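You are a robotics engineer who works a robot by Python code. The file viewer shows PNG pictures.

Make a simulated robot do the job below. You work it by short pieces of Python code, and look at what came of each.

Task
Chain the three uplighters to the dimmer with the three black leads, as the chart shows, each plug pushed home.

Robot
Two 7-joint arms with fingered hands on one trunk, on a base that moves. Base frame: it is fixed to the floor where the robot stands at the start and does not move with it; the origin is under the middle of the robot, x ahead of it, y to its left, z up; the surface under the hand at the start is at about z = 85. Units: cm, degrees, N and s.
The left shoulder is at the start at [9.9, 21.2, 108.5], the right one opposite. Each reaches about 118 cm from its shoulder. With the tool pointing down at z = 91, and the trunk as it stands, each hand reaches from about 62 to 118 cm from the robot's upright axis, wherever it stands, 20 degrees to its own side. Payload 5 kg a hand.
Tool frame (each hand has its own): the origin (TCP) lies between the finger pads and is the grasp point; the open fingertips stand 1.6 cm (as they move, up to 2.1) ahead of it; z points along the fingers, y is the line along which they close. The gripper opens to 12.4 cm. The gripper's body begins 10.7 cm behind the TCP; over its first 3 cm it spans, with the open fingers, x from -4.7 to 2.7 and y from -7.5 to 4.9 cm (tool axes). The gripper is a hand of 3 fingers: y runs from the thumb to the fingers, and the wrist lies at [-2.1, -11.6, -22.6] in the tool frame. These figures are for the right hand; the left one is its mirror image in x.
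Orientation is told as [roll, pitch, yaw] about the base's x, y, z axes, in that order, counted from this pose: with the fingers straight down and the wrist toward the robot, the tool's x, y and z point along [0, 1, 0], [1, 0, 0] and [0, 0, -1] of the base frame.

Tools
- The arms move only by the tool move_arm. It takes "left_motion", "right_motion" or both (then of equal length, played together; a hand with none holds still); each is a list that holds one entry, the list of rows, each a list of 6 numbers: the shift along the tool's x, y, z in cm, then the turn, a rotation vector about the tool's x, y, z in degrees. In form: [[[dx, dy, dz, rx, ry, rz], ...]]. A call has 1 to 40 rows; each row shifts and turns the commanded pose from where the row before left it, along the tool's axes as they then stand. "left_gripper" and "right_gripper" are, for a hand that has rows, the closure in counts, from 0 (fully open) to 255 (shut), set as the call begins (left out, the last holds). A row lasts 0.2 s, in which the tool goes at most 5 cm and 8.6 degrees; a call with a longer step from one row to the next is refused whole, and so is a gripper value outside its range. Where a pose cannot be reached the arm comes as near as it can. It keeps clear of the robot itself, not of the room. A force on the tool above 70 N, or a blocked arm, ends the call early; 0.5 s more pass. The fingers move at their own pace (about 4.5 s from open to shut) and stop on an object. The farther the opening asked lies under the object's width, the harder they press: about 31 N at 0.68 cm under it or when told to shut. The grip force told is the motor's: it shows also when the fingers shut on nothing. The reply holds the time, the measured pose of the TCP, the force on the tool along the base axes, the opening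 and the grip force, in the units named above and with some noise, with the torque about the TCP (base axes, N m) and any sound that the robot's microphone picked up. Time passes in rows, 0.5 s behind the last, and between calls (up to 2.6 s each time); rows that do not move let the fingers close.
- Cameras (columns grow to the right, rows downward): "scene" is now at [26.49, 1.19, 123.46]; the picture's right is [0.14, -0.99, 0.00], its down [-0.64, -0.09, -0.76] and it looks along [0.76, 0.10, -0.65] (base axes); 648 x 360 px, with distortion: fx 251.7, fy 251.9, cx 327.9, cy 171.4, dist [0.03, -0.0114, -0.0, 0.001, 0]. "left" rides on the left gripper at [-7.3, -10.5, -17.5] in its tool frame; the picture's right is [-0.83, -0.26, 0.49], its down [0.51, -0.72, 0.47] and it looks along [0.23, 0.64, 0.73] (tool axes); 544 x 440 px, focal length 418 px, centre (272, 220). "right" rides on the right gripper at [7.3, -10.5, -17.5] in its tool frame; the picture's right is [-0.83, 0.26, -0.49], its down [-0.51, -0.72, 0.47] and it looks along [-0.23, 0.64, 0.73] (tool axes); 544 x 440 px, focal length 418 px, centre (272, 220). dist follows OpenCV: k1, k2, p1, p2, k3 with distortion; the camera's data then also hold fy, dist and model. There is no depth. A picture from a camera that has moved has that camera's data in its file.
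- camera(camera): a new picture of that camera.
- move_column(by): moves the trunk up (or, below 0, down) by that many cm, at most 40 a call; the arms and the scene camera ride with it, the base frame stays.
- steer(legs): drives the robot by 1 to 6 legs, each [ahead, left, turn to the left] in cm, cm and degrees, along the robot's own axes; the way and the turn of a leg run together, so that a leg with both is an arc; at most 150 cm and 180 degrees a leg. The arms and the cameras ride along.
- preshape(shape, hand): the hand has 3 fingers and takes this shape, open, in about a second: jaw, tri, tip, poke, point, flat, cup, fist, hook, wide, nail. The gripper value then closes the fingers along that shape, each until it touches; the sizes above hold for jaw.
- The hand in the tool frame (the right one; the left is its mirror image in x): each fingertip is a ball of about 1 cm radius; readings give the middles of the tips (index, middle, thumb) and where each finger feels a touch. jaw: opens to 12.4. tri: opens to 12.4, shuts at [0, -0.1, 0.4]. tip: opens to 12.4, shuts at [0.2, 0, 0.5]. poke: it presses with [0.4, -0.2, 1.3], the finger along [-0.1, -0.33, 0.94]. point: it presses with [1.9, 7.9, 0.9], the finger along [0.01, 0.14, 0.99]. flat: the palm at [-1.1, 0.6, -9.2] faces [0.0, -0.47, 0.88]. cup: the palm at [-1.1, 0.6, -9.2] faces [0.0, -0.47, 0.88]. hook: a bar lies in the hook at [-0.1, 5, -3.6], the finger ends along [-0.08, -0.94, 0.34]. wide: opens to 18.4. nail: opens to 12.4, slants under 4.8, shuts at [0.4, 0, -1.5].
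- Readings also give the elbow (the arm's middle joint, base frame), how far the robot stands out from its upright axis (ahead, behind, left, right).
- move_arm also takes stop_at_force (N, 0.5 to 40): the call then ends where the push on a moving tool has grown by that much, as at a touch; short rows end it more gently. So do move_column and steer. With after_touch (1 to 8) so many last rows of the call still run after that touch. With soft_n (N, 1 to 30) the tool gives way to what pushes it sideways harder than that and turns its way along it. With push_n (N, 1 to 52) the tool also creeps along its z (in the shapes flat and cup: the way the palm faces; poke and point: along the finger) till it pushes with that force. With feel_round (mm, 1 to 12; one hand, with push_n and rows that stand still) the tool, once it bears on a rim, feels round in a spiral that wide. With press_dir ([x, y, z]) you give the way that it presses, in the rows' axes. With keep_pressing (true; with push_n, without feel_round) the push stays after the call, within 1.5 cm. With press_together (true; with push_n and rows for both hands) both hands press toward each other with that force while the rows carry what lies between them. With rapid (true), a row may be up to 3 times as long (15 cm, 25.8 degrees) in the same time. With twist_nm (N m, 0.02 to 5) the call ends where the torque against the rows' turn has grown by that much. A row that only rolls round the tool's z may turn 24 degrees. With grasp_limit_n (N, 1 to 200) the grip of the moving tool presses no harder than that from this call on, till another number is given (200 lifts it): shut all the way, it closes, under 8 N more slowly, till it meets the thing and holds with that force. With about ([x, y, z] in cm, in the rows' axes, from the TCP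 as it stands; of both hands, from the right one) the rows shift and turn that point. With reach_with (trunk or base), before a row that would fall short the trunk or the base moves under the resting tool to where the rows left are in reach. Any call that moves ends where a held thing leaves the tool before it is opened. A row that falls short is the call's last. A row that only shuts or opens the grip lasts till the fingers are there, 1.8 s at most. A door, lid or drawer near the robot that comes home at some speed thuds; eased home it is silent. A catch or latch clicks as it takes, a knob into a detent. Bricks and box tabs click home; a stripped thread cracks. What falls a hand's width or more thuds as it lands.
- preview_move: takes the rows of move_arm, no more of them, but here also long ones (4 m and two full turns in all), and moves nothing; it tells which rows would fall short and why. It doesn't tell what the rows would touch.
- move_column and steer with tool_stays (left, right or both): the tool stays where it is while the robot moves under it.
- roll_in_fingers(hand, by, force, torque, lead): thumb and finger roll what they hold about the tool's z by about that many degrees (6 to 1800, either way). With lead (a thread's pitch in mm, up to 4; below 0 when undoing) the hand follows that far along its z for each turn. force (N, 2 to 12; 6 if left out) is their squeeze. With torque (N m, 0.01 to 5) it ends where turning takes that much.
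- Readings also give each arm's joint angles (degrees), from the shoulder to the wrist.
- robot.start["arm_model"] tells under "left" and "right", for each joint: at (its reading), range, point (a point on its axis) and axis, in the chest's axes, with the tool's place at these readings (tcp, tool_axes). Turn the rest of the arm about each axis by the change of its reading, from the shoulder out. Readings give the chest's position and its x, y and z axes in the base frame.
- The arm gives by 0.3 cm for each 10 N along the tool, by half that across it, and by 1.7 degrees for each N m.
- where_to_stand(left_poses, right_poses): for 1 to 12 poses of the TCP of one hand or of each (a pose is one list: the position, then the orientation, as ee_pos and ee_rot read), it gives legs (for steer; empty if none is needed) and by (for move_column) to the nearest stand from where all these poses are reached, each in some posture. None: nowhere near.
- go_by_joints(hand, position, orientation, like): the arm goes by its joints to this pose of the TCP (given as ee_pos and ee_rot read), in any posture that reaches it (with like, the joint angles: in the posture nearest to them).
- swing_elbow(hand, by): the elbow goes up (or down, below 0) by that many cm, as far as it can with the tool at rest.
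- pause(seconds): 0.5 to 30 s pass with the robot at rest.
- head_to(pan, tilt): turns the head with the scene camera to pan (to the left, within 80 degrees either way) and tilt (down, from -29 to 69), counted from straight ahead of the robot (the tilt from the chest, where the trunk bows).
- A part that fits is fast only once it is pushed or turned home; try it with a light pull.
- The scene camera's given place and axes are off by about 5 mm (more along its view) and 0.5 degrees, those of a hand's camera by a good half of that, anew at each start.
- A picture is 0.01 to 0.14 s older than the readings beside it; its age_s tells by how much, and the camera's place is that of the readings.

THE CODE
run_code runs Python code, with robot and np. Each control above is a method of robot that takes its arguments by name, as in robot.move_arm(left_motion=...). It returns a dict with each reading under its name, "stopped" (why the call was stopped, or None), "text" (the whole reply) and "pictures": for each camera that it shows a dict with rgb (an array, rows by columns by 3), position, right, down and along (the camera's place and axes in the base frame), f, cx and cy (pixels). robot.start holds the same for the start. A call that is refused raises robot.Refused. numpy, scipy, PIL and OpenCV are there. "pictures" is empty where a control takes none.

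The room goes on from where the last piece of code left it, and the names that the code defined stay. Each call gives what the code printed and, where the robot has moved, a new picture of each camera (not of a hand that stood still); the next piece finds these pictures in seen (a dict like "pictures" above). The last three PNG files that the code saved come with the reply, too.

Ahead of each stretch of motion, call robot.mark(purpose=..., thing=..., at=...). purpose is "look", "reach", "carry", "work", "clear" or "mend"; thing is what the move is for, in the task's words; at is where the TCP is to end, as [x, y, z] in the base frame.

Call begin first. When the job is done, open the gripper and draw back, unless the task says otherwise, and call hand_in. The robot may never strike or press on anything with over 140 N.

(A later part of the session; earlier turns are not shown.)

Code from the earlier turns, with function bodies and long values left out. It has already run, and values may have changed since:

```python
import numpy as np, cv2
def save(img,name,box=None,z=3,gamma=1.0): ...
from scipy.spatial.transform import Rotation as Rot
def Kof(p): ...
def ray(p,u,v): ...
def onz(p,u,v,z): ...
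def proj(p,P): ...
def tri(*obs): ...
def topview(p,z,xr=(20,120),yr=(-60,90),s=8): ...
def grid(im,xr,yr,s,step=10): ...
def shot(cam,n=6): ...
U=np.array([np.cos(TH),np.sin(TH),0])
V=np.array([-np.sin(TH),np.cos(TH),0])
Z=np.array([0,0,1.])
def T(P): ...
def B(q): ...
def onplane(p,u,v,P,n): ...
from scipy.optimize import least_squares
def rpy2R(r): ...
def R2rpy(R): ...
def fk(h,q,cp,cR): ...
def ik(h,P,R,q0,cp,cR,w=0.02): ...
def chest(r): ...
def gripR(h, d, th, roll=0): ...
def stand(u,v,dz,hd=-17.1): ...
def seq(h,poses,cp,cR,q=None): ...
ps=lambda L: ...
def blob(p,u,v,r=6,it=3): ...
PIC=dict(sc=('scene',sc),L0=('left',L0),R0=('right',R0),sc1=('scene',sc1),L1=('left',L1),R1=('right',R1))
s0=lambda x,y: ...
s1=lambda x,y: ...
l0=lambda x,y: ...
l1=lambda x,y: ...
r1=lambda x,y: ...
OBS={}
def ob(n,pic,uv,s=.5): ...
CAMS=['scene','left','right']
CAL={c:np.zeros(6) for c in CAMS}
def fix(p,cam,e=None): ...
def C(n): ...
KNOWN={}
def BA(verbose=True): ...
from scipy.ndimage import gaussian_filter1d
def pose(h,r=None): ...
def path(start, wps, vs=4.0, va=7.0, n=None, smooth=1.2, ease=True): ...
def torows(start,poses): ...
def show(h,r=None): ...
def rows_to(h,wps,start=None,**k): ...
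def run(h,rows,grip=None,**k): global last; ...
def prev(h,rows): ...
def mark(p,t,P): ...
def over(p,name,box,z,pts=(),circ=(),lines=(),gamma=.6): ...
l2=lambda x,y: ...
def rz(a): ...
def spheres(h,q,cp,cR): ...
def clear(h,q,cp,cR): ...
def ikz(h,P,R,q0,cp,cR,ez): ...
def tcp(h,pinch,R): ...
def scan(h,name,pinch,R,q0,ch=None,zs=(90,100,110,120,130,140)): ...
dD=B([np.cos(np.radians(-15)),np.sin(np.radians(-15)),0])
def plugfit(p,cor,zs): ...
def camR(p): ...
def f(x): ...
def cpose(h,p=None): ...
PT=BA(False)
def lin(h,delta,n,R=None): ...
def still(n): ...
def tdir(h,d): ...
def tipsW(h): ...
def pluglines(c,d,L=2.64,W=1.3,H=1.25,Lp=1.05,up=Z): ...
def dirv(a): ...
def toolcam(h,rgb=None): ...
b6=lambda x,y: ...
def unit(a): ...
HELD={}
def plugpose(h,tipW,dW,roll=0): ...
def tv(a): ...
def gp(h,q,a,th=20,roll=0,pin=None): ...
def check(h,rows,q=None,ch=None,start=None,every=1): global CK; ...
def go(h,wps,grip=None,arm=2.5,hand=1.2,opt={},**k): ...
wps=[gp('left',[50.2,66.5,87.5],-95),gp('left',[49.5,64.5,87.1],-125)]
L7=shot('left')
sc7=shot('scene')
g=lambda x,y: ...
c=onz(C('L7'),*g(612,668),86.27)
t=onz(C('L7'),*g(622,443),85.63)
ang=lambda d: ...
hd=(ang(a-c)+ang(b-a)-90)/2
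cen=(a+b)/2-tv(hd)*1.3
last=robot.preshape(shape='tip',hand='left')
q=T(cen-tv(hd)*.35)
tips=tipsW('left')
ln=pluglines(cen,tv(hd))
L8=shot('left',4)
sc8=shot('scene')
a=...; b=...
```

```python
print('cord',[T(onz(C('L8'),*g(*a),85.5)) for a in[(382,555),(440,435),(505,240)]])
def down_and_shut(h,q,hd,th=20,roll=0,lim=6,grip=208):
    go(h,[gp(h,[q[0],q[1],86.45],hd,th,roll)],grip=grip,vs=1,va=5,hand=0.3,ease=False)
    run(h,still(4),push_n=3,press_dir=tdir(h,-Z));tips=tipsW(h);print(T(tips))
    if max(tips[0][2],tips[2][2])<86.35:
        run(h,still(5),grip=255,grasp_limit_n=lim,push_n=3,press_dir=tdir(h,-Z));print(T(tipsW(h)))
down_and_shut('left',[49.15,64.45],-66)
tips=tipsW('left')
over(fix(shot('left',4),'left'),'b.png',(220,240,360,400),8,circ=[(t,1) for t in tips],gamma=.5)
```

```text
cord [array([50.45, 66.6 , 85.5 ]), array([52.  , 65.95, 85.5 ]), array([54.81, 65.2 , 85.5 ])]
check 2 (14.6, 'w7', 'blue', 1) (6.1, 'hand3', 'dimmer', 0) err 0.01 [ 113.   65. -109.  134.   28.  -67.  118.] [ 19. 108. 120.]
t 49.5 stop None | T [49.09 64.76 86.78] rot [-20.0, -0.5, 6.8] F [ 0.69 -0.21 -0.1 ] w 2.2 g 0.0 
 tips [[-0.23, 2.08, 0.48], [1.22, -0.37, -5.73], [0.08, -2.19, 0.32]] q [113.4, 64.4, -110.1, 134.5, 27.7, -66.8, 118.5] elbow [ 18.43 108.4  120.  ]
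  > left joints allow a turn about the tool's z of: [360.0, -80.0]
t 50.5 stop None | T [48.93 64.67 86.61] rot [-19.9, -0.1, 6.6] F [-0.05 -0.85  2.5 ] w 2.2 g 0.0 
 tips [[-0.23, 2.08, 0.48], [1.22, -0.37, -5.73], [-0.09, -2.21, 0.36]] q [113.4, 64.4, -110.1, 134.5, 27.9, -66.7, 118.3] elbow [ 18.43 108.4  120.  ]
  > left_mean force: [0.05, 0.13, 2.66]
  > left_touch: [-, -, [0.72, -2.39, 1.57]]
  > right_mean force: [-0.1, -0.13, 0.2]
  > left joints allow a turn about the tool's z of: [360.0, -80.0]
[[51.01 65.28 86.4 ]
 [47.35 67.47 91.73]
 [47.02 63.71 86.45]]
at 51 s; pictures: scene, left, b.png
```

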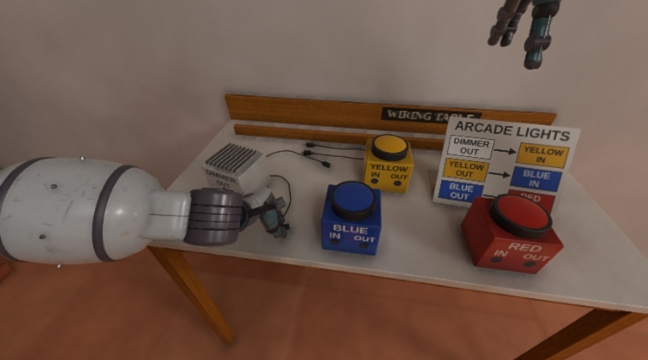

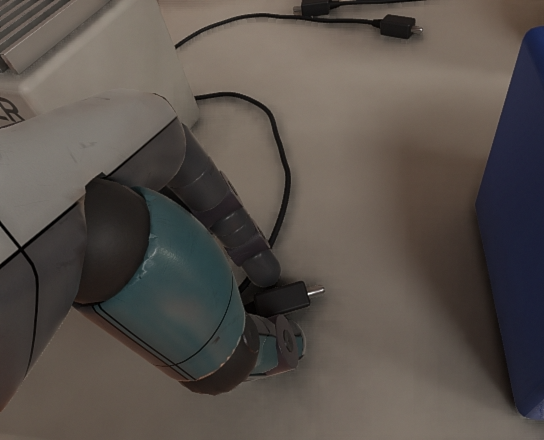

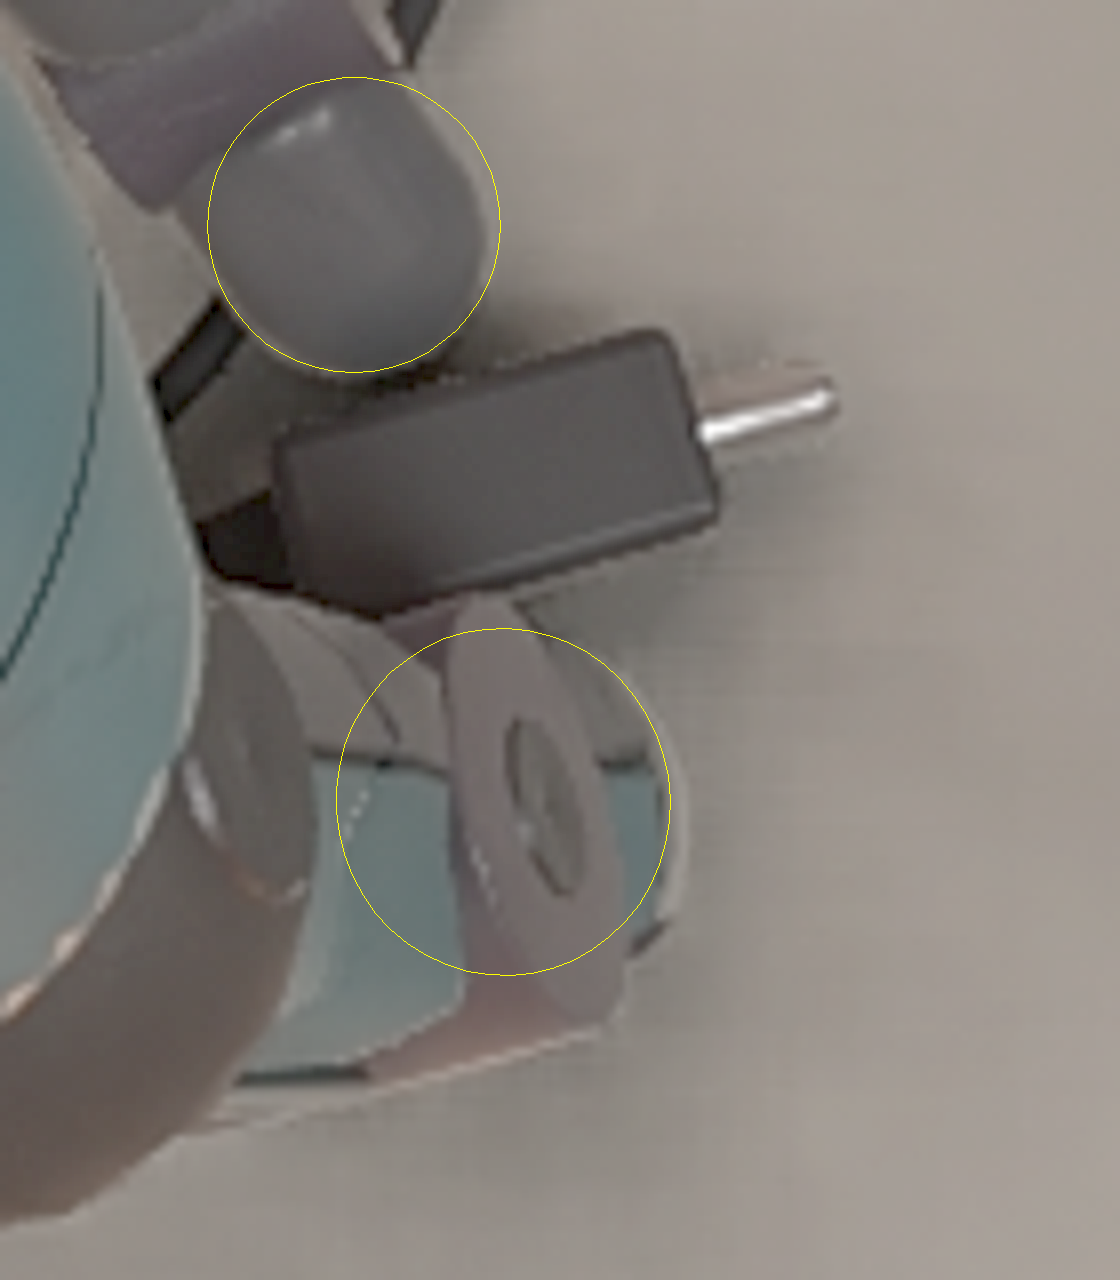

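```python
L9=fix(shot('left',3),'left');k=lambda x,y:(220+x/8,240+y/8)
cs=np.array([onz(L9,*k(*a),z) for a,z in[((662,322),86.78),((722,517),86.15),((272,440),86.78)]]);print(T(cs),ang(cs[0]-cs[2]))
run('left',lin('left',Z*1.2,1))
last=robot.preshape(shape='nail',hand='left')
PIN={'left':np.array([-.43,-.15,-1.55]),'right':np.array([.43,-.15,-1.55])}
hd=ang(cs[0]-cs[2]);cen=(cs[1]+cs[2])/2+np.cross(Z,tv(hd))*.3;q=T(cen-tv(hd)*.3);print(hd,q)
go('left',[gp('left',[q[0],q[1],89],hd+3,15)],grip=210,n=12,ease=False)
def down_and_shut(h,q,hd,th=15,roll=0,lim=15,grip=None,push=4):
    go(h,[gp(h,[q[0],q[1],86.5],hd,th,roll)],grip=grip,vs=1,va=5,hand=0.,ease=False)
    run(h,still(4),push_n=push,press_dir=tdir(h,-Z));tips=tipsW(h);print(T(tips))
    if max(tips[0][2],tips[2][2])<86.42:
        run(h,still(8),grip=255,grasp_limit_n=lim,push_n=push,press_dir=tdir(h,-Z));print(T(tipsW(h)))
down_and_shut('left',q,hd+3)
tips=tipsW('left')
over(fix(shot('left',4),'left'),'b.png',(210,220,350,380),8,circ=[(t,1) for t in tips],gamma=.5)
```

```text
[[50.12 63.02 86.78]
 [49.09 62.61 86.15]
 [49.15 65.45 86.78]] -68.2
t 51.2 stop None | T [48.97 64.62 87.85] rot [-19.9, -0.2, 6.6] F [ 0.47 -0.17 -0.2 ] w 2.2 g 0.0 
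 tips [[-0.23, 2.08, 0.48], [1.22, -0.37, -5.73], [0.19, -2.19, 0.38]] q [114.1, 64.8, -109.3, 135.1, 29.2, -67.3, 117.5] elbow [ 18.62 108.59 120.04]
  > left joints allow a turn about the tool's z of: [70.0, -80.0]
-68.2 [49.29 64.42 86.47]
check 12 (13.4, 'w7', 'blue', 11) (6.5, 'hand3', 'dimmer', 0) err 0.0 [ 115.   61. -110.  134.   33.  -73.  116.] [ 21. 107. 121.]
t 55.1 stop None | T [49.31 64.72 87.34] rot [-15.1, 0.2, 7.9] F [-0.09 -1.07  0.2 ] w 2.28 g 0.1 
 tips [[-0.51, 2.11, -1.49], [1.34, -0.37, -5.59], [-0.34, -2.18, -1.63]] q [114.7, 61.5, -109.0, 133.7, 32.7, -72.7, 116.1] elbow [ 20.84 107.08 120.78]
  > left joints allow a turn about the tool's z of: [70.0, -70.0]
check 3 (12.3, 'w7', 'blue', 2) (6.6, 'hand3', 'dimmer', 0) err 0.0 [ 113.   61. -110.  133.   29.  -72.  117.] [ 21. 107. 119.]
t 56.1 stop None | T [49.41 64.48 84.87] rot [-15.2, 0.2, 7.8] F [ 0.63 -0.01 -0.2 ] w 2.31 g 0.0 
 tips [[-0.51, 2.11, -1.49], [1.34, -0.37, -5.59], [-0.34, -2.18, -1.63]] q [113.0, 60.4, -110.6, 132.4, 29.6, -71.6, 117.9] elbow [ 21.6  106.56 119.62]
  > left joints allow a turn about the tool's z of: [70.0, -80.0]
t 57.1 stop None | T [49.71 64.41 84.52] rot [-15.4, 0.2, 7.8] F [ 0.53 -0.36  3.1 ] w 2.32 g 0.0 
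 tips [[-0.51, 2.11, -1.49], [1.34, -0.37, -5.59], [-0.26, -2.29, -1.67]] q [112.4, 60.2, -110.6, 132.1, 29.0, -71.4, 118.2] elbow [ 21.48 106.45 119.51]
  > left_mean force: [-0.2, 0.09, 0.68]
  > left_touch: [-, -, [0.2, -1.41, -0.62]]
  > right_mean force: [-0.03, 0.08, 0.11]
  > left joints allow a turn about the tool's z of: [70.0, -80.0]
[[51.61 65.2  86.13]
 [48.15 66.75 89.59]
 [47.5  63.61 86.24]]
t 60.3 stop None | T [49.67 64.54 84.36] rot [-15.4, -0.2, 8.0] F [-1.12  0.91  5.8 ] w 0.95 g 14.6 
 tips [[-0.57, 1.3, -1.57], [1.27, -0.34, -7.05], [-0.18, -1.5, -1.75]] q [112.2, 60.3, -110.5, 132.0, 28.7, -71.4, 118.2] elbow [ 21.54 106.53 119.15]
  > left_mean force: [1.0, 0.81, 3.99]
  > left_touch: [[-0.51, 0.68, -1.43], -, [-0.3, -0.7, -1.77]]
  > right_mean force: [0.03, 0.14, -0.32]
  > left joints allow a turn about the tool's z of: [70.0, -80.0]
[[51.02 64.97 86.15]
 [48.16 67.18 90.95]
 [48.3  64.17 86.21]]
at 60 s; pictures: scene, left, b.png
```

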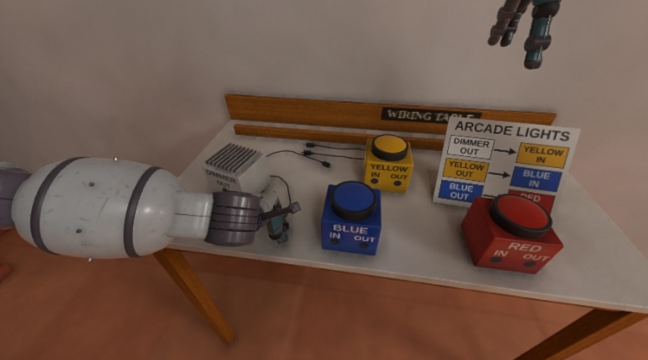

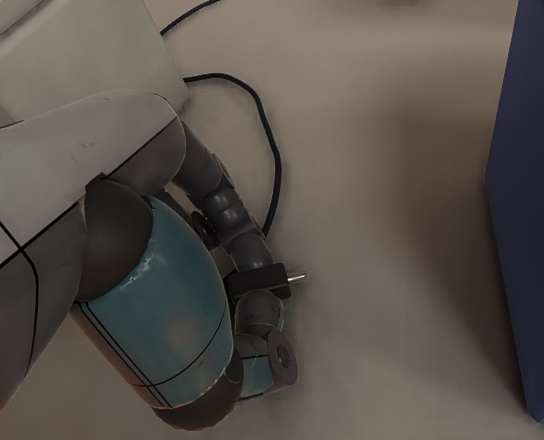

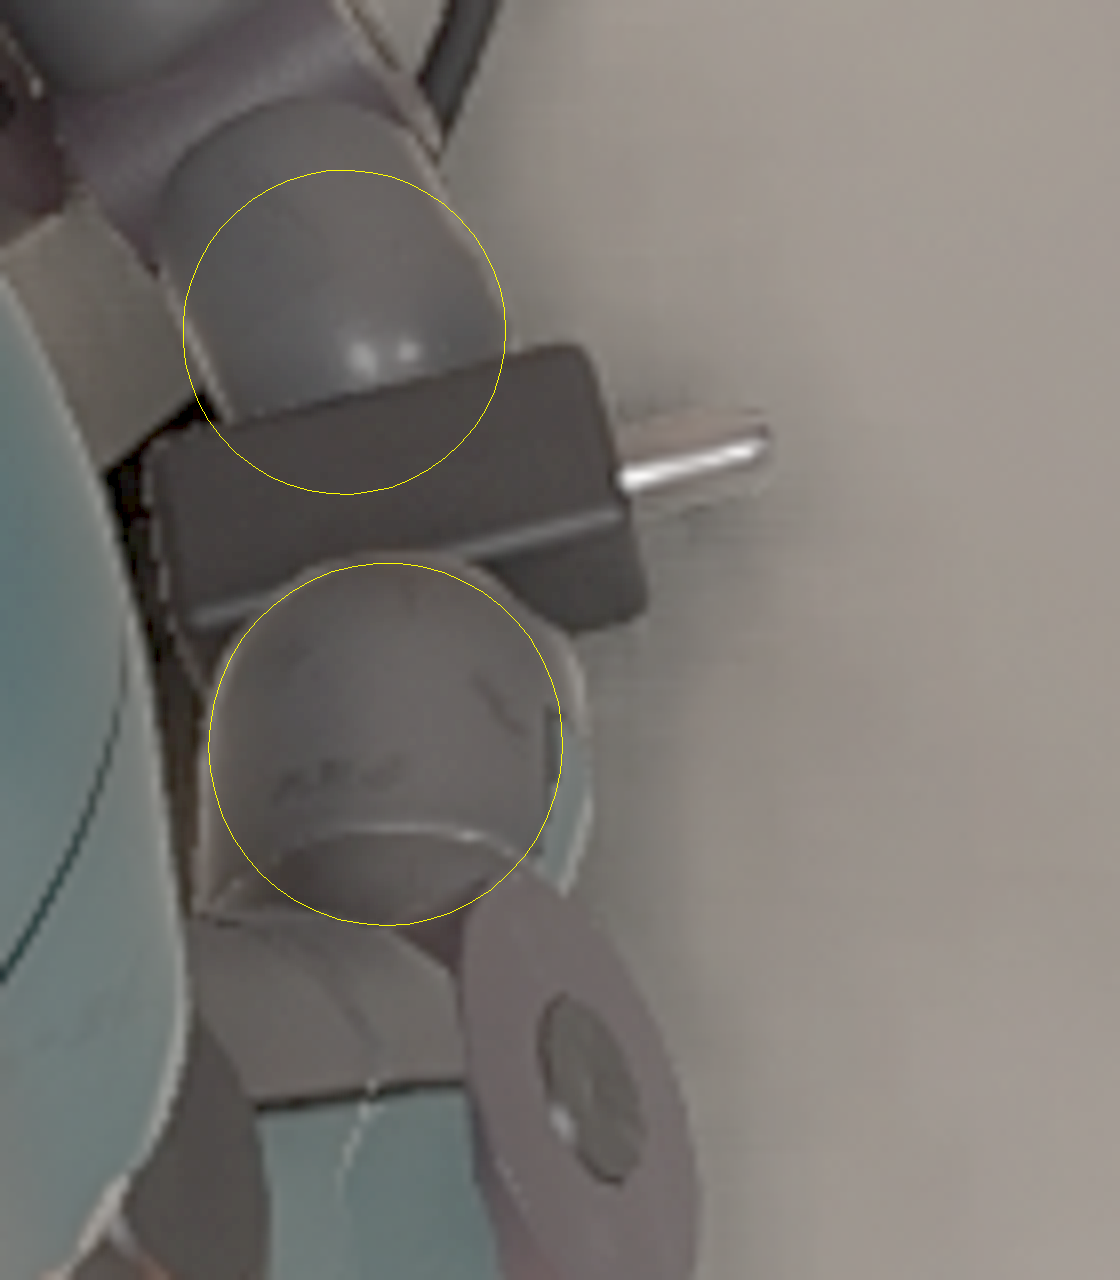

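```python
mark('carry','first black lead, plug for dimmer OUT',PT['Dout']-dD*4)
P,R=pose('left')
wps=[(P+Z*3,R,.8),gp('left',[49.6,70,90.5],-48,15),gp('left',[50,77,90],-28,15)]
go('left',wps,vs=1.6,va=5,smooth=.8)
tips=tipsW('left')
L10=shot('left',4);PIC['L10']=('left',L10);sc10=shot('scene')
over(C('L10'),'b.png',(210,220,350,380),8,circ=[(t,1) for t in tips],gamma=.5)
over(fix(sc10,'scene'),'c.png',(160,130,360,260),7)
```

```text
check 14 (12.2, 'w7', 'blue', 0) (1.2, 'hand1', 'dimmer', 9) err 0.0 [ 115.   66. -106.  131.   39.  -92.  138.] [ 18. 109. 121.]
t 63.6 stop None | T [49.97 77.11 88.36] rot [-14.5, -0.2, 44.7] F [0.8  0.46 0.4 ] w 0.83 g 6.5 
 tips [[-0.6, 1.29, -1.46], [1.31, -0.31, -7.24], [-0.16, -1.56, -1.73]] q [113.8, 65.5, -105.7, 131.3, 39.1, -92.5, 137.8] elbow [ 17.96 108.52 120.47]
  > left_touch: [[-0.45, 0.59, -1.39], -, [-0.33, -0.82, -1.72]]
  > left joints allow a turn about the tool's z of: [90.0, -50.0]
at 64 s; pictures: scene, left, b.png, c.png
```

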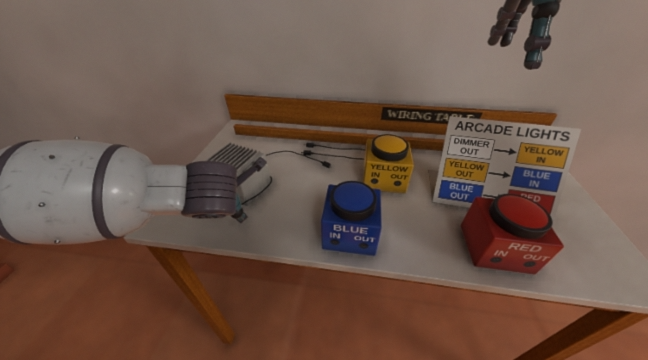

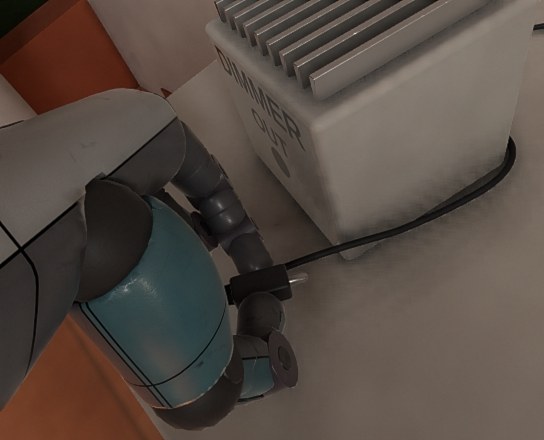

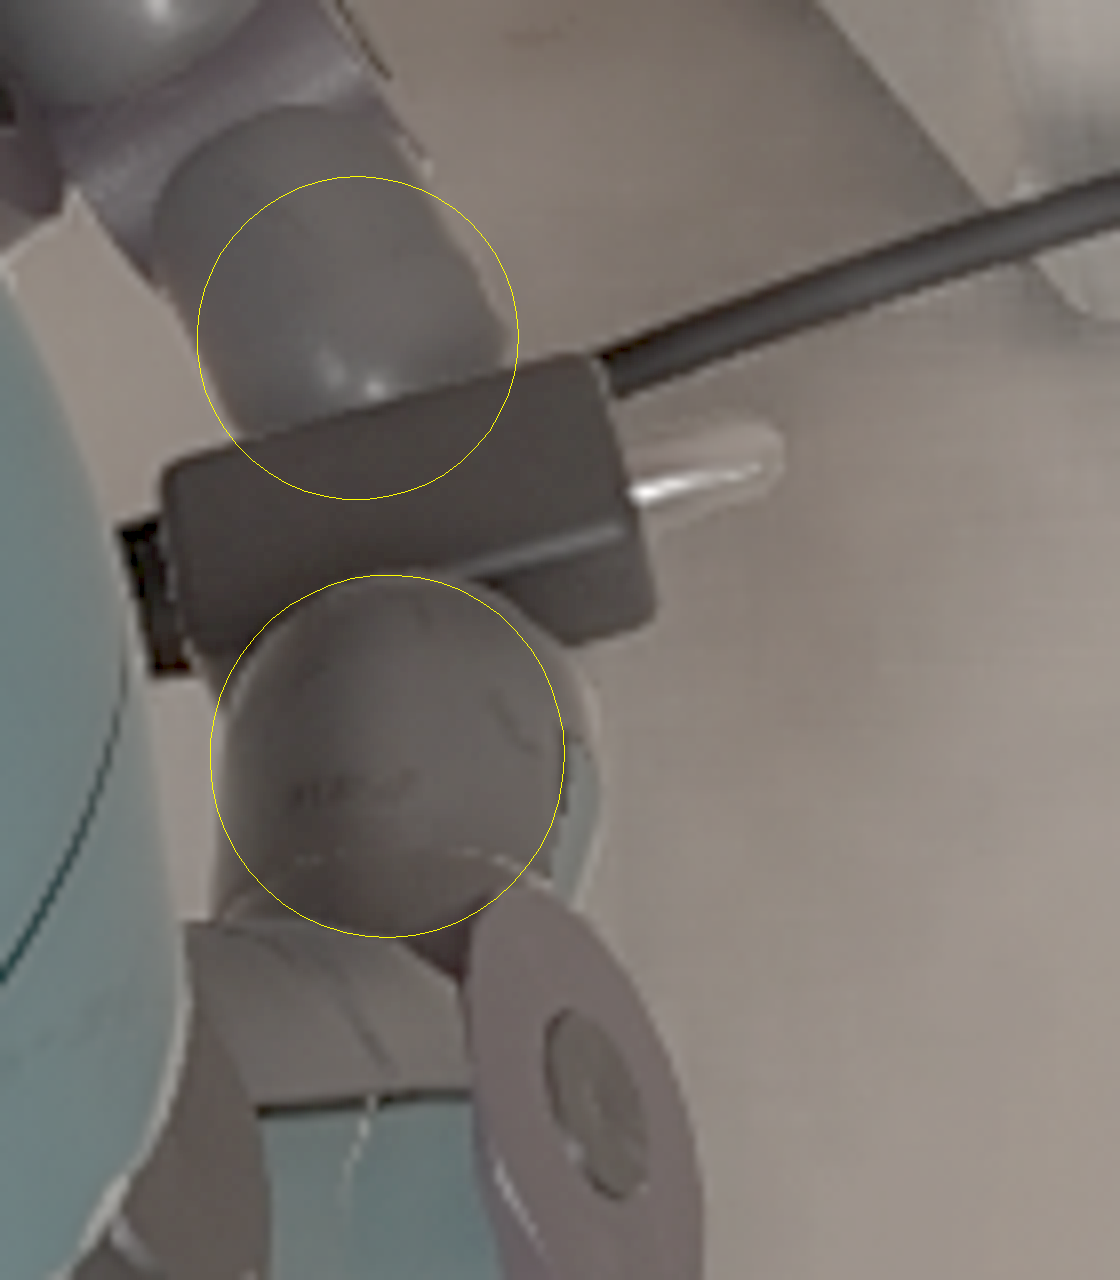

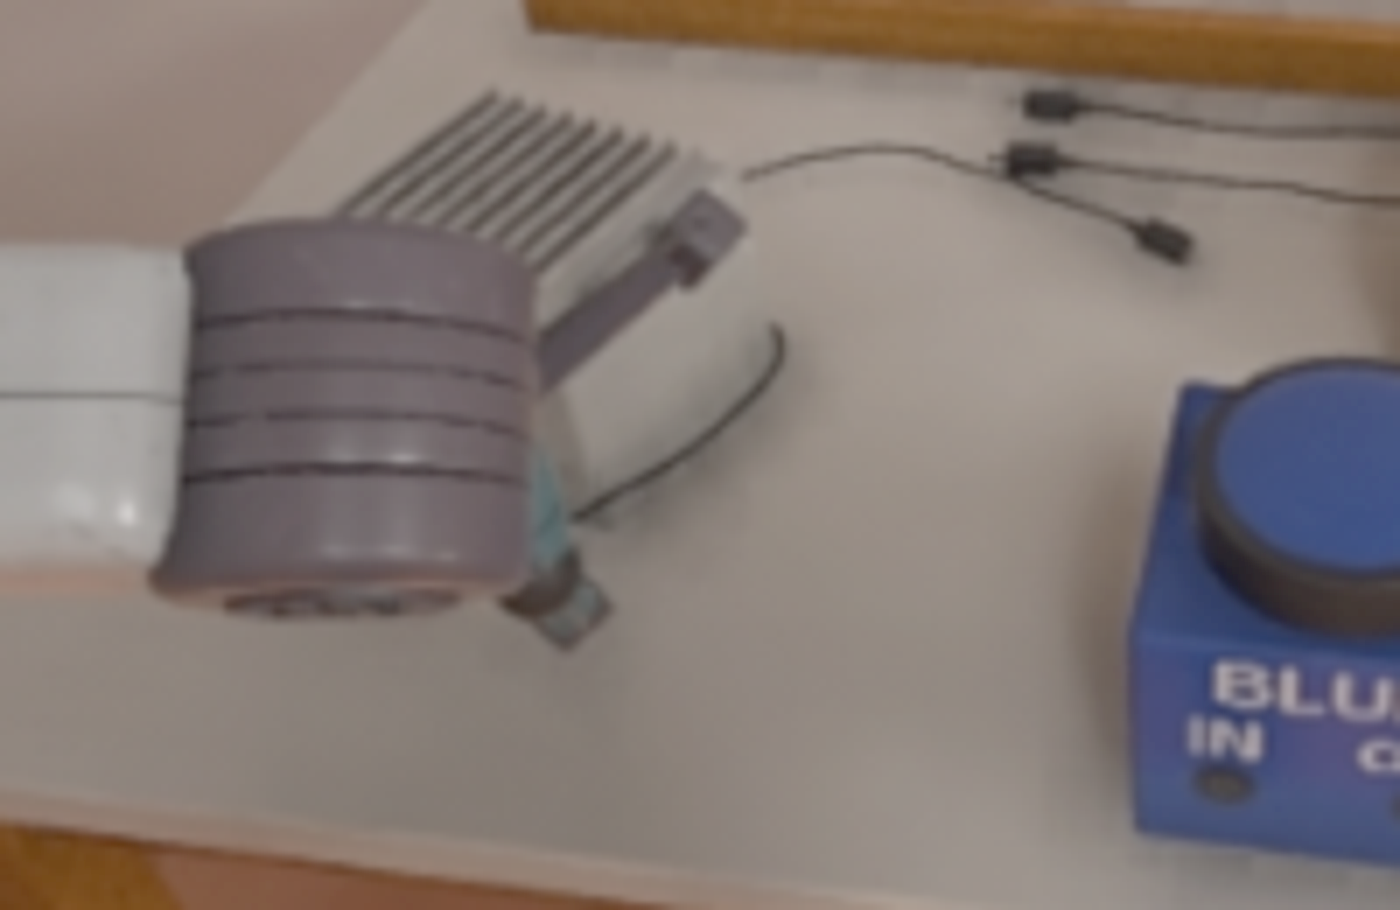

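```python
def ringfit(p,P,n,rad=1.0,name=None):
    # rectify the face round the socket, find the dark ring's centre, return its pixel
    a=unit(np.cross(Z,n));P=np.array(P,float);s=60
    for it in range(4):
        gx=np.arange(-1.7,1.7,1/s);A,Bz=np.meshgrid(gx,gx)
        uv=(proj(p,P-A[...,None]*a-Bz[...,None]*Z)-.5).astype(np.float32)
        im=cv2.remap(p['rgb'],uv[...,0],uv[...,1],cv2.INTER_CUBIC);gr=cv2.GaussianBlur(im.astype(np.float32).max(2),(0,0),2)
        ts=np.linspace(0,2*np.pi,72,endpoint=False);rs=np.arange(.45,1.5,.01) if it<1 else np.arange(.7,1.15,.01)
        pr=cv2.remap(gr,((1.7+np.outer(np.cos(ts),rs))*s).astype(np.float32),((1.7+np.outer(np.sin(ts),rs))*s).astype(np.float32),cv2.INTER_LINEAR)
        re=rs[np.argmax(gaussian_filter1d(pr,3,axis=1,order=1),1)];xy=np.stack([re*np.cos(ts),re*np.sin(ts)],1)
        f=least_squares(lambda x:np.linalg.norm(xy-x[:2],axis=1)-x[2],[0,0,.92],loss='cauchy',f_scale=.03)
        P=P-f.x[0]*a-f.x[1]*Z
    return proj(p,P),f.x[2],np.median(np.abs(f.fun)),im
ims=[]
for n,ks,nn in [('Dout',['sc1','L1','L6','L10'],dD),('Yin',['sc','sc1','L7'],U),('Yout',['sc','sc1','R1'],U),('Bin',['sc','sc1','L7'],U),('Bout',['sc','sc1'],U),('Rin',['sc','sc1'],U)]:
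    for k in ks:
        uv,rad,e,im=ringfit(C(k),PT[n],nn);print(n,k,uv,OBS[n].get(k),round(rad,3),round(e,3));ims.append(im)
        if k in('L6','L7','L10','L1','R1') and e<.04: ob(n,k,uv,.3)
ims+=[ims[0]*0]*(18-len(ims))
save(np.vstack([np.hstack(ims[i:i+6]) for i in(0,6,12)]),'a.png',z=1,gamma=.6)
```

```text
Dout sc1 [225.49 190.65] (225.54, 190.73, 0.3) 1.045 0.017
Dout L1 [480.   353.93] (480.04, 354.0, 0.3) 1.066 0.013
Dout L6 [412.88 253.98] None 1.058 0.014
Dout L10 [280.64 162.5 ] None 1.068 0.015
Yin sc [282.82 142.71] (282.68, 142.66, 0.3) 1.049 0.018
Yin sc1 [374.2  180.95] (374.43, 180.89, 0.3) 1.04 0.029
Yin L7 [281.66  27.85] None 1.069 0.008
Yout sc [306.33 149.16] (306.39, 149.28, 0.3) 1.05 0.019
Yout sc1 [397.37 183.11] (397.49, 183.23, 0.3) 1.047 0.018
Yout R1 [ 22.92 329.48] (22.83, 329.44, 0.3) 1.065 0.006
Bin sc [178.92 189.85] (178.85, 189.67, 0.3) 1.056 0.022
Bin sc1 [334.56 241.99] (334.62, 241.63, 0.3) 0.999 0.034
Bin L7 [485.01 163.75] None 0.92 0.065
Bout sc [204.83 200.36] (204.7, 200.28, 0.3) 1.049 0.022
Bout sc1 [363.46 245.71] (363.58, 245.37, 0.3) 1.05 0.028
Rin sc [348.28 255.22] (348.46, 255.43, 0.3) 1.055 0.015
Rin sc1 [496.05 259.83] (496.12, 259.76, 0.3) 1.045 0.023
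at 64 s; pictures: a.png
```

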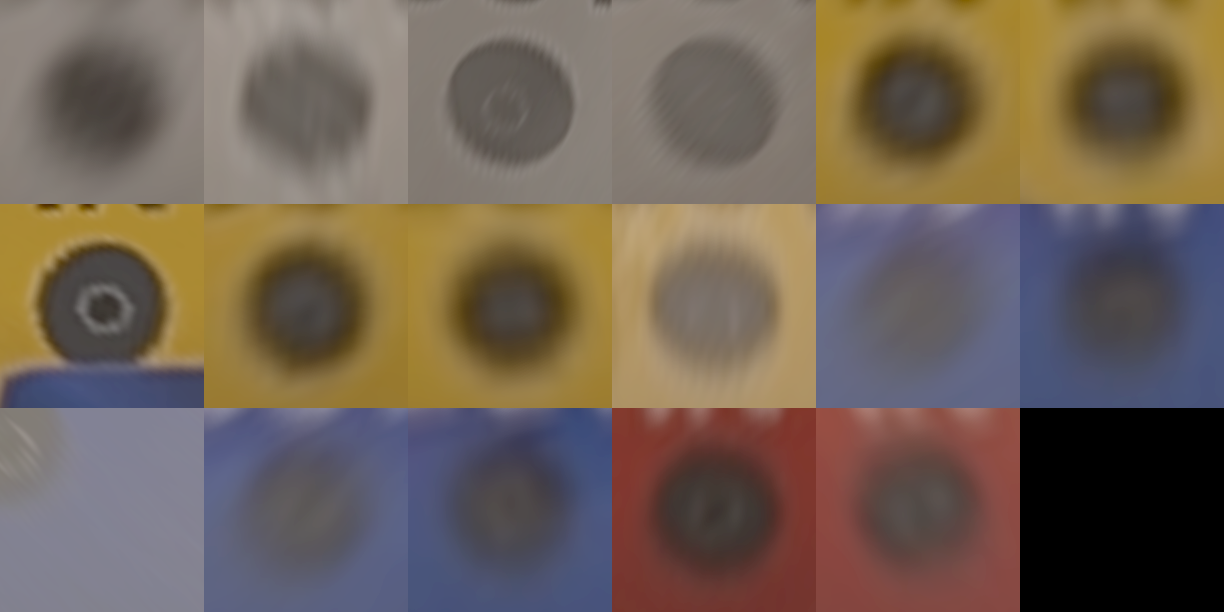

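```python
uv,rad,e,im=ringfit(C('L7'),onplane(C('L7'),476,169,PT['Bin'],U),U);print(uv,rad,e)
if e<.05: ob('Bin','L7',uv,.5)
PE={}
ZK=dict(p1=85.65,p2=85.65,p3=85.65,p4=85.65,p3tip=85.65,p4tip=85.65)
def C(n):
    q=fix(PIC[n][1],PIC[n][0]);return fix(q,None,PE[n]) if n in PE else q
def BA(verbose=()):
    names=[n for n in OBS if len(OBS[n])>1 and n not in KNOWN]
    ks=[k for k in PIC if any(k in OBS[n] for n in OBS)]
    x0=np.r_[np.concatenate([CAL[c] for c in CAMS]),np.concatenate([PE.get(k,np.zeros(6)) for k in ks]),np.concatenate([tri(*[(C(k),o[0],o[1]) for k,o in OBS[n].items()])[0] for n in names])]
    sig=np.r_[[.4,.4,.8,.5,.5,.5],[.25]*3,[.3]*3,[.25]*3,[.3]*3,np.tile([.07]*3+[.08]*3,len(ks))];m=len(sig)
    def f(x):
        pts=dict(zip(names,x[m:].reshape(-1,3)));pts.update(KNOWN);out=[x[:m]/sig]
        for j,k in enumerate(ks):
            cam,p=PIC[k];i=CAMS.index(cam);q0=fix(p,cam,x[6*i:6*i+6]);q=fix(q0,None,x[18+6*j:24+6*j])
            for own in(0,1):
                ns=[n for n in pts if k in OBS.get(n,{}) and (n in KNOWN and cam!='scene')==own]
                if ns:
                    o=np.array([OBS[n][k] for n in ns]);out.append(((proj(q0 if own else q,np.array([pts[n] for n in ns]))-o[:,:2])/o[:,2:]).ravel())
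        out.append([(pts[n][2]-z)/.08 for n,z in ZK.items()]);out.append([(pts[n][2]-pts['Yin'][2])/.03 for n in('Yout','Bin','Bout','Rin','Rout')])
        return np.concatenate(out)
    s=least_squares(f,x0,loss='soft_l1',f_scale=2)
    for i,c in enumerate(CAMS): CAL[c]=s.x[6*i:6*i+6]
    for j,k in enumerate(ks): PE[k]=s.x[18+6*j:24+6*j]
    sd=np.sqrt(np.diag(np.linalg.inv(s.jac.T@s.jac)))[m:].reshape(-1,3);PT=dict(zip(names,s.x[m:].reshape(-1,3)))
    print(CAL,'rms',np.sqrt(np.mean(s.fun**2)));print({k:float(np.abs(v).max().round(2)) for k,v in PE.items()})
    for n,e in zip(names,sd):
        if n in verbose: print(n,T(PT[n]),e,{k:(proj(C(k),PT[n])-o[:2]).round(1).tolist() for k,o in OBS[n].items()})
    return PT
SK=['Yin','Yout','Bin','Bout','Rin','Rout','Dout']
PT=BA(SK+['p1','p2','p4','p4tip','railR','railL','dFR'])
def fitheld(h,picks,th,mid,yax,sp=5):
    # picks: (along, side, up) signs of a corner, or 'tip' -> pixel ; side +1 is the index's side
    tc=toolcam(h);sx=-1 if h=='left' else 1;yax=unit(yax)
    d0=np.array([sx*np.cos(np.radians(th)),0,np.sin(np.radians(th))]);d0=unit(d0-yax*(d0@yax));u0=np.cross(d0,yax);u0*=-np.sign(u0[2])
    def ax(x):
        M=Rot.from_rotvec(np.radians(x[3]*d0+x[4]*yax+x[5]*u0)).as_matrix();return M@d0,M@yax,M@u0
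    def f(x):
        d,y,u=ax(x);o=[]
        for k,uv in picks.items():
            P=x[:3]+d*2.37 if k=='tip' else x[:3]+d*k[0]*1.3+y*k[1]*.61+u*k[2]*.61
            o+=list((proj(tc,P)-uv)/.6)
        return np.r_[o,((x[:3]-mid)@y)/.06,x[3]/6,x[4]/sp,x[5]/2.5]
    s=least_squares(f,np.r_[mid,0,0,0]);d,y,u=ax(s.x)
    print('centre-mid (along,side,up)',np.array([(s.x[:3]-mid)@a for a in(d,y,u)]),'ang',s.x[3:],'d',d,'tip',s.x[:3]+d*2.37,'res',s.fun.round(1))
    HELD[h]=dict(tip=s.x[:3]+d*2.37,d=d,u=u)
k8=lambda x,y:(210+x/8,220+y/8)
fitheld('left',{(1,1,1):k8(592,348),(-1,1,1):k8(157,468),(1,-1,1):k8(634,522),(1,-1,-1):k8(663,622),'tip':k8(786,450)},15,np.array([-.39,-.07,-1.56]),[-.3,2.85,.22])
```

```text
[476.04 166.79] 1.0489592090618503 0.017544620185161564
{'scene': array([-0.4 , -0.15,  0.42,  0.04, -0.29, -0.2 ]), 'left': array([ 0.16,  0.34, -0.07,  0.1 , -0.07,  0.22]), 'right': array([-0.03,  0.  ,  0.11,  0.14,  0.24,  0.04])} rms 0.3664296462559738
{'sc': 0.04, 'L0': 0.06, 'R0': 0.06, 'sc1': 0.03, 'L1': 0.05, 'R1': 0.05, 'sc2': 0.02, 'L2': 0.05, 'L3': 0.06, 'sc3': 0.03, 'L6': 0.05, 'L7': 0.03, 'L10': 0.02}
Yin [67.1  41.39 88.94] [0.11 0.11 0.09] {'sc': [-0.1, -0.1], 'sc1': [0.1, -0.0], 'L7': [0.0, -0.0]}
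Yout [67.14 34.88 88.94] [0.13 0.12 0.1 ] {'sc': [-0.3, -0.2], 'sc1': [-0.3, -0.2], 'R1': [0.2, 0.2]}
Bin [44.75 50.45 88.95] [0.08 0.09 0.09] {'sc': [0.2, -0.0], 'sc1': [-0.2, 0.1], 'L7': [0.1, 0.1]}
Bout [44.74 43.81 88.95] [0.1  0.11 0.1 ] {'sc': [0.2, 0.1], 'sc1': [-0.2, 0.1]}
Rin [45.48 15.56 88.95] [0.13 0.16 0.1 ] {'sc': [0.0, 0.0], 'sc1': [-0.0, -0.0]}
Rout [45.53  8.95 88.94] [0.14 0.17 0.1 ] {'sc': [-0.0, 0.0], 'sc1': [0.0, -0.1]}
Dout [57.03 82.9  88.92] [0.1  0.07 0.15] {'sc1': [-0.1, -0.1], 'L1': [-0.0, 0.0], 'L6': [-0.0, 0.0], 'L10': [0.0, -0.0]}
p1 [87.55 65.06 85.65] [0.13 0.1  0.07] {'sc': [0.0, 0.1], 'sc1': [0.3, 0.1], 'L1': [0.1, 0.0], 'L0': [-0.3, -0.1]}
p2 [82.51 65.   85.65] [0.12 0.09 0.07] {'sc': [0.2, -0.0], 'sc1': [0.1, 0.2], 'L1': [0.2, -0.1], 'L0': [-0.4, 0.1]}
p4 [71.14 58.8  85.66] [0.11 0.08 0.07] {'sc': [0.0, 0.1], 'sc1': [-0.1, 0.1], 'L0': [0.0, -0.1], 'sc2': [-0.1, -0.0]}
railR [91.55 12.36 85.77] [0.26 0.17 0.41] {'R0': [0.0, -0.0], 'R1': [-0.0, 0.0]}
railL [91.36 96.14 85.19] [0.3  0.15 0.3 ] {'L1': [-0.0, -0.0], 'sc1': [0.3, 0.3], 'sc': [-0.2, -0.1]}
dFR [55.46 76.78 85.25] [0.12 0.11 0.22] {'L0': [0.2, -0.0], 'L1': [-0.2, -0.3], 'sc': [-0.8, 0.4]}
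p4tip [70.89 56.41 85.66] [0.07 0.06 0.08] {'L2': [-0.0, 0.0], 'L0': [0.3, 0.0], 'L3': [-0.1, 0.0]}
centre-mid (along,side,up) [ 0.19 -0.05 -0.23] ang [2.11 6.33 3.2 ] d [-0.93 -0.07  0.36] tip [-2.69 -0.29 -0.43] res [-1.5  1.   2.1 -0.7 -0.7  0.3 -1.2  0.5  1.3 -1.4 -0.8  0.4  1.3  1.3]
at 64 s; pictures: none, as the robot has not moved
```

```python
HELD['left']['d']=unit([-.94,-.09,.325]);HELD['left']['tip']=np.array([-2.71,-.33,-.5])
def lastwp(h,sock,d,gap,roll=0): return plugpose(h,np.asarray(sock)-d*gap,d,roll)
wps=[lastwp('left',PT['Dout']-V*1,dD,3.8),lastwp('left',PT['Dout'],dD,2)+(1,)]
mark('carry','first black lead, plug for dimmer OUT',wps[-1][0])
go('left',wps,vs=1.5,va=4,smooth=.8)
def aimview(h,key,sock,d,box=None):
    p=shot(h,5);PIC[key]=(h,p);P,R=cpose(h,p);P2,R2=pose(h);t=HELD[h]['tip']
    s=np.cross(Z,d);A=np.stack([d,s,Z],1)
    print('tip-socket (along,left,up): cam',(P+R@t-sock)@A,'read',(P2+R2@t-sock)@A,'dir',(R@HELD[h]['d'])@A)
    box=box or ((215,215,385,345) if h=='left' else (159,215,329,345))
    ring=[sock+1.06*(s*np.cos(a)+Z*np.sin(a)) for a in np.linspace(0,6.283,13)]
    over(C(key),'b.png',box,8,pts=[sock,P+R@t]+ring,lines=[(sock,sock-d*4)],gamma=.5)
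    over(C(key),'a.png',box,8,gamma=.5)
aimview('left','L11',PT['Dout'],dD)
```

```text
check 9 (9.5, 'w7', 'dimmer', 8) (2.9, 'hand0', 'dimmer', 0) err 0.0 [ 112.   67. -104.  125.   41.  -95.  149.] [ 17. 109. 120.]
t 65.6 stop None | T [52.94 84.1  87.51] rot [-19.0, -0.2, 62.9] F [ 1.05 -1.04 -0.3 ] w 0.82 g 7.2 
 tips [[-0.64, 1.27, -1.4], [1.31, -0.31, -7.24], [-0.34, -1.72, -1.63]] q [111.6, 66.8, -103.7, 124.5, 40.4, -95.3, 149.0] elbow [ 16.89 109.34 119.88]
  > left_touch: [[-0.6, 0.59, -1.33], -, [-0.31, -0.77, -1.69]]
  > left joints allow a turn about the tool's z of: [100.0, -30.0]
tip-socket (along,left,up): cam [-1.88  0.07 -0.06] read [-1.84 -0.03 -0.06] dir [ 1. -0. -0.]
at 66 s; pictures: scene, left, b.png, a.png
```

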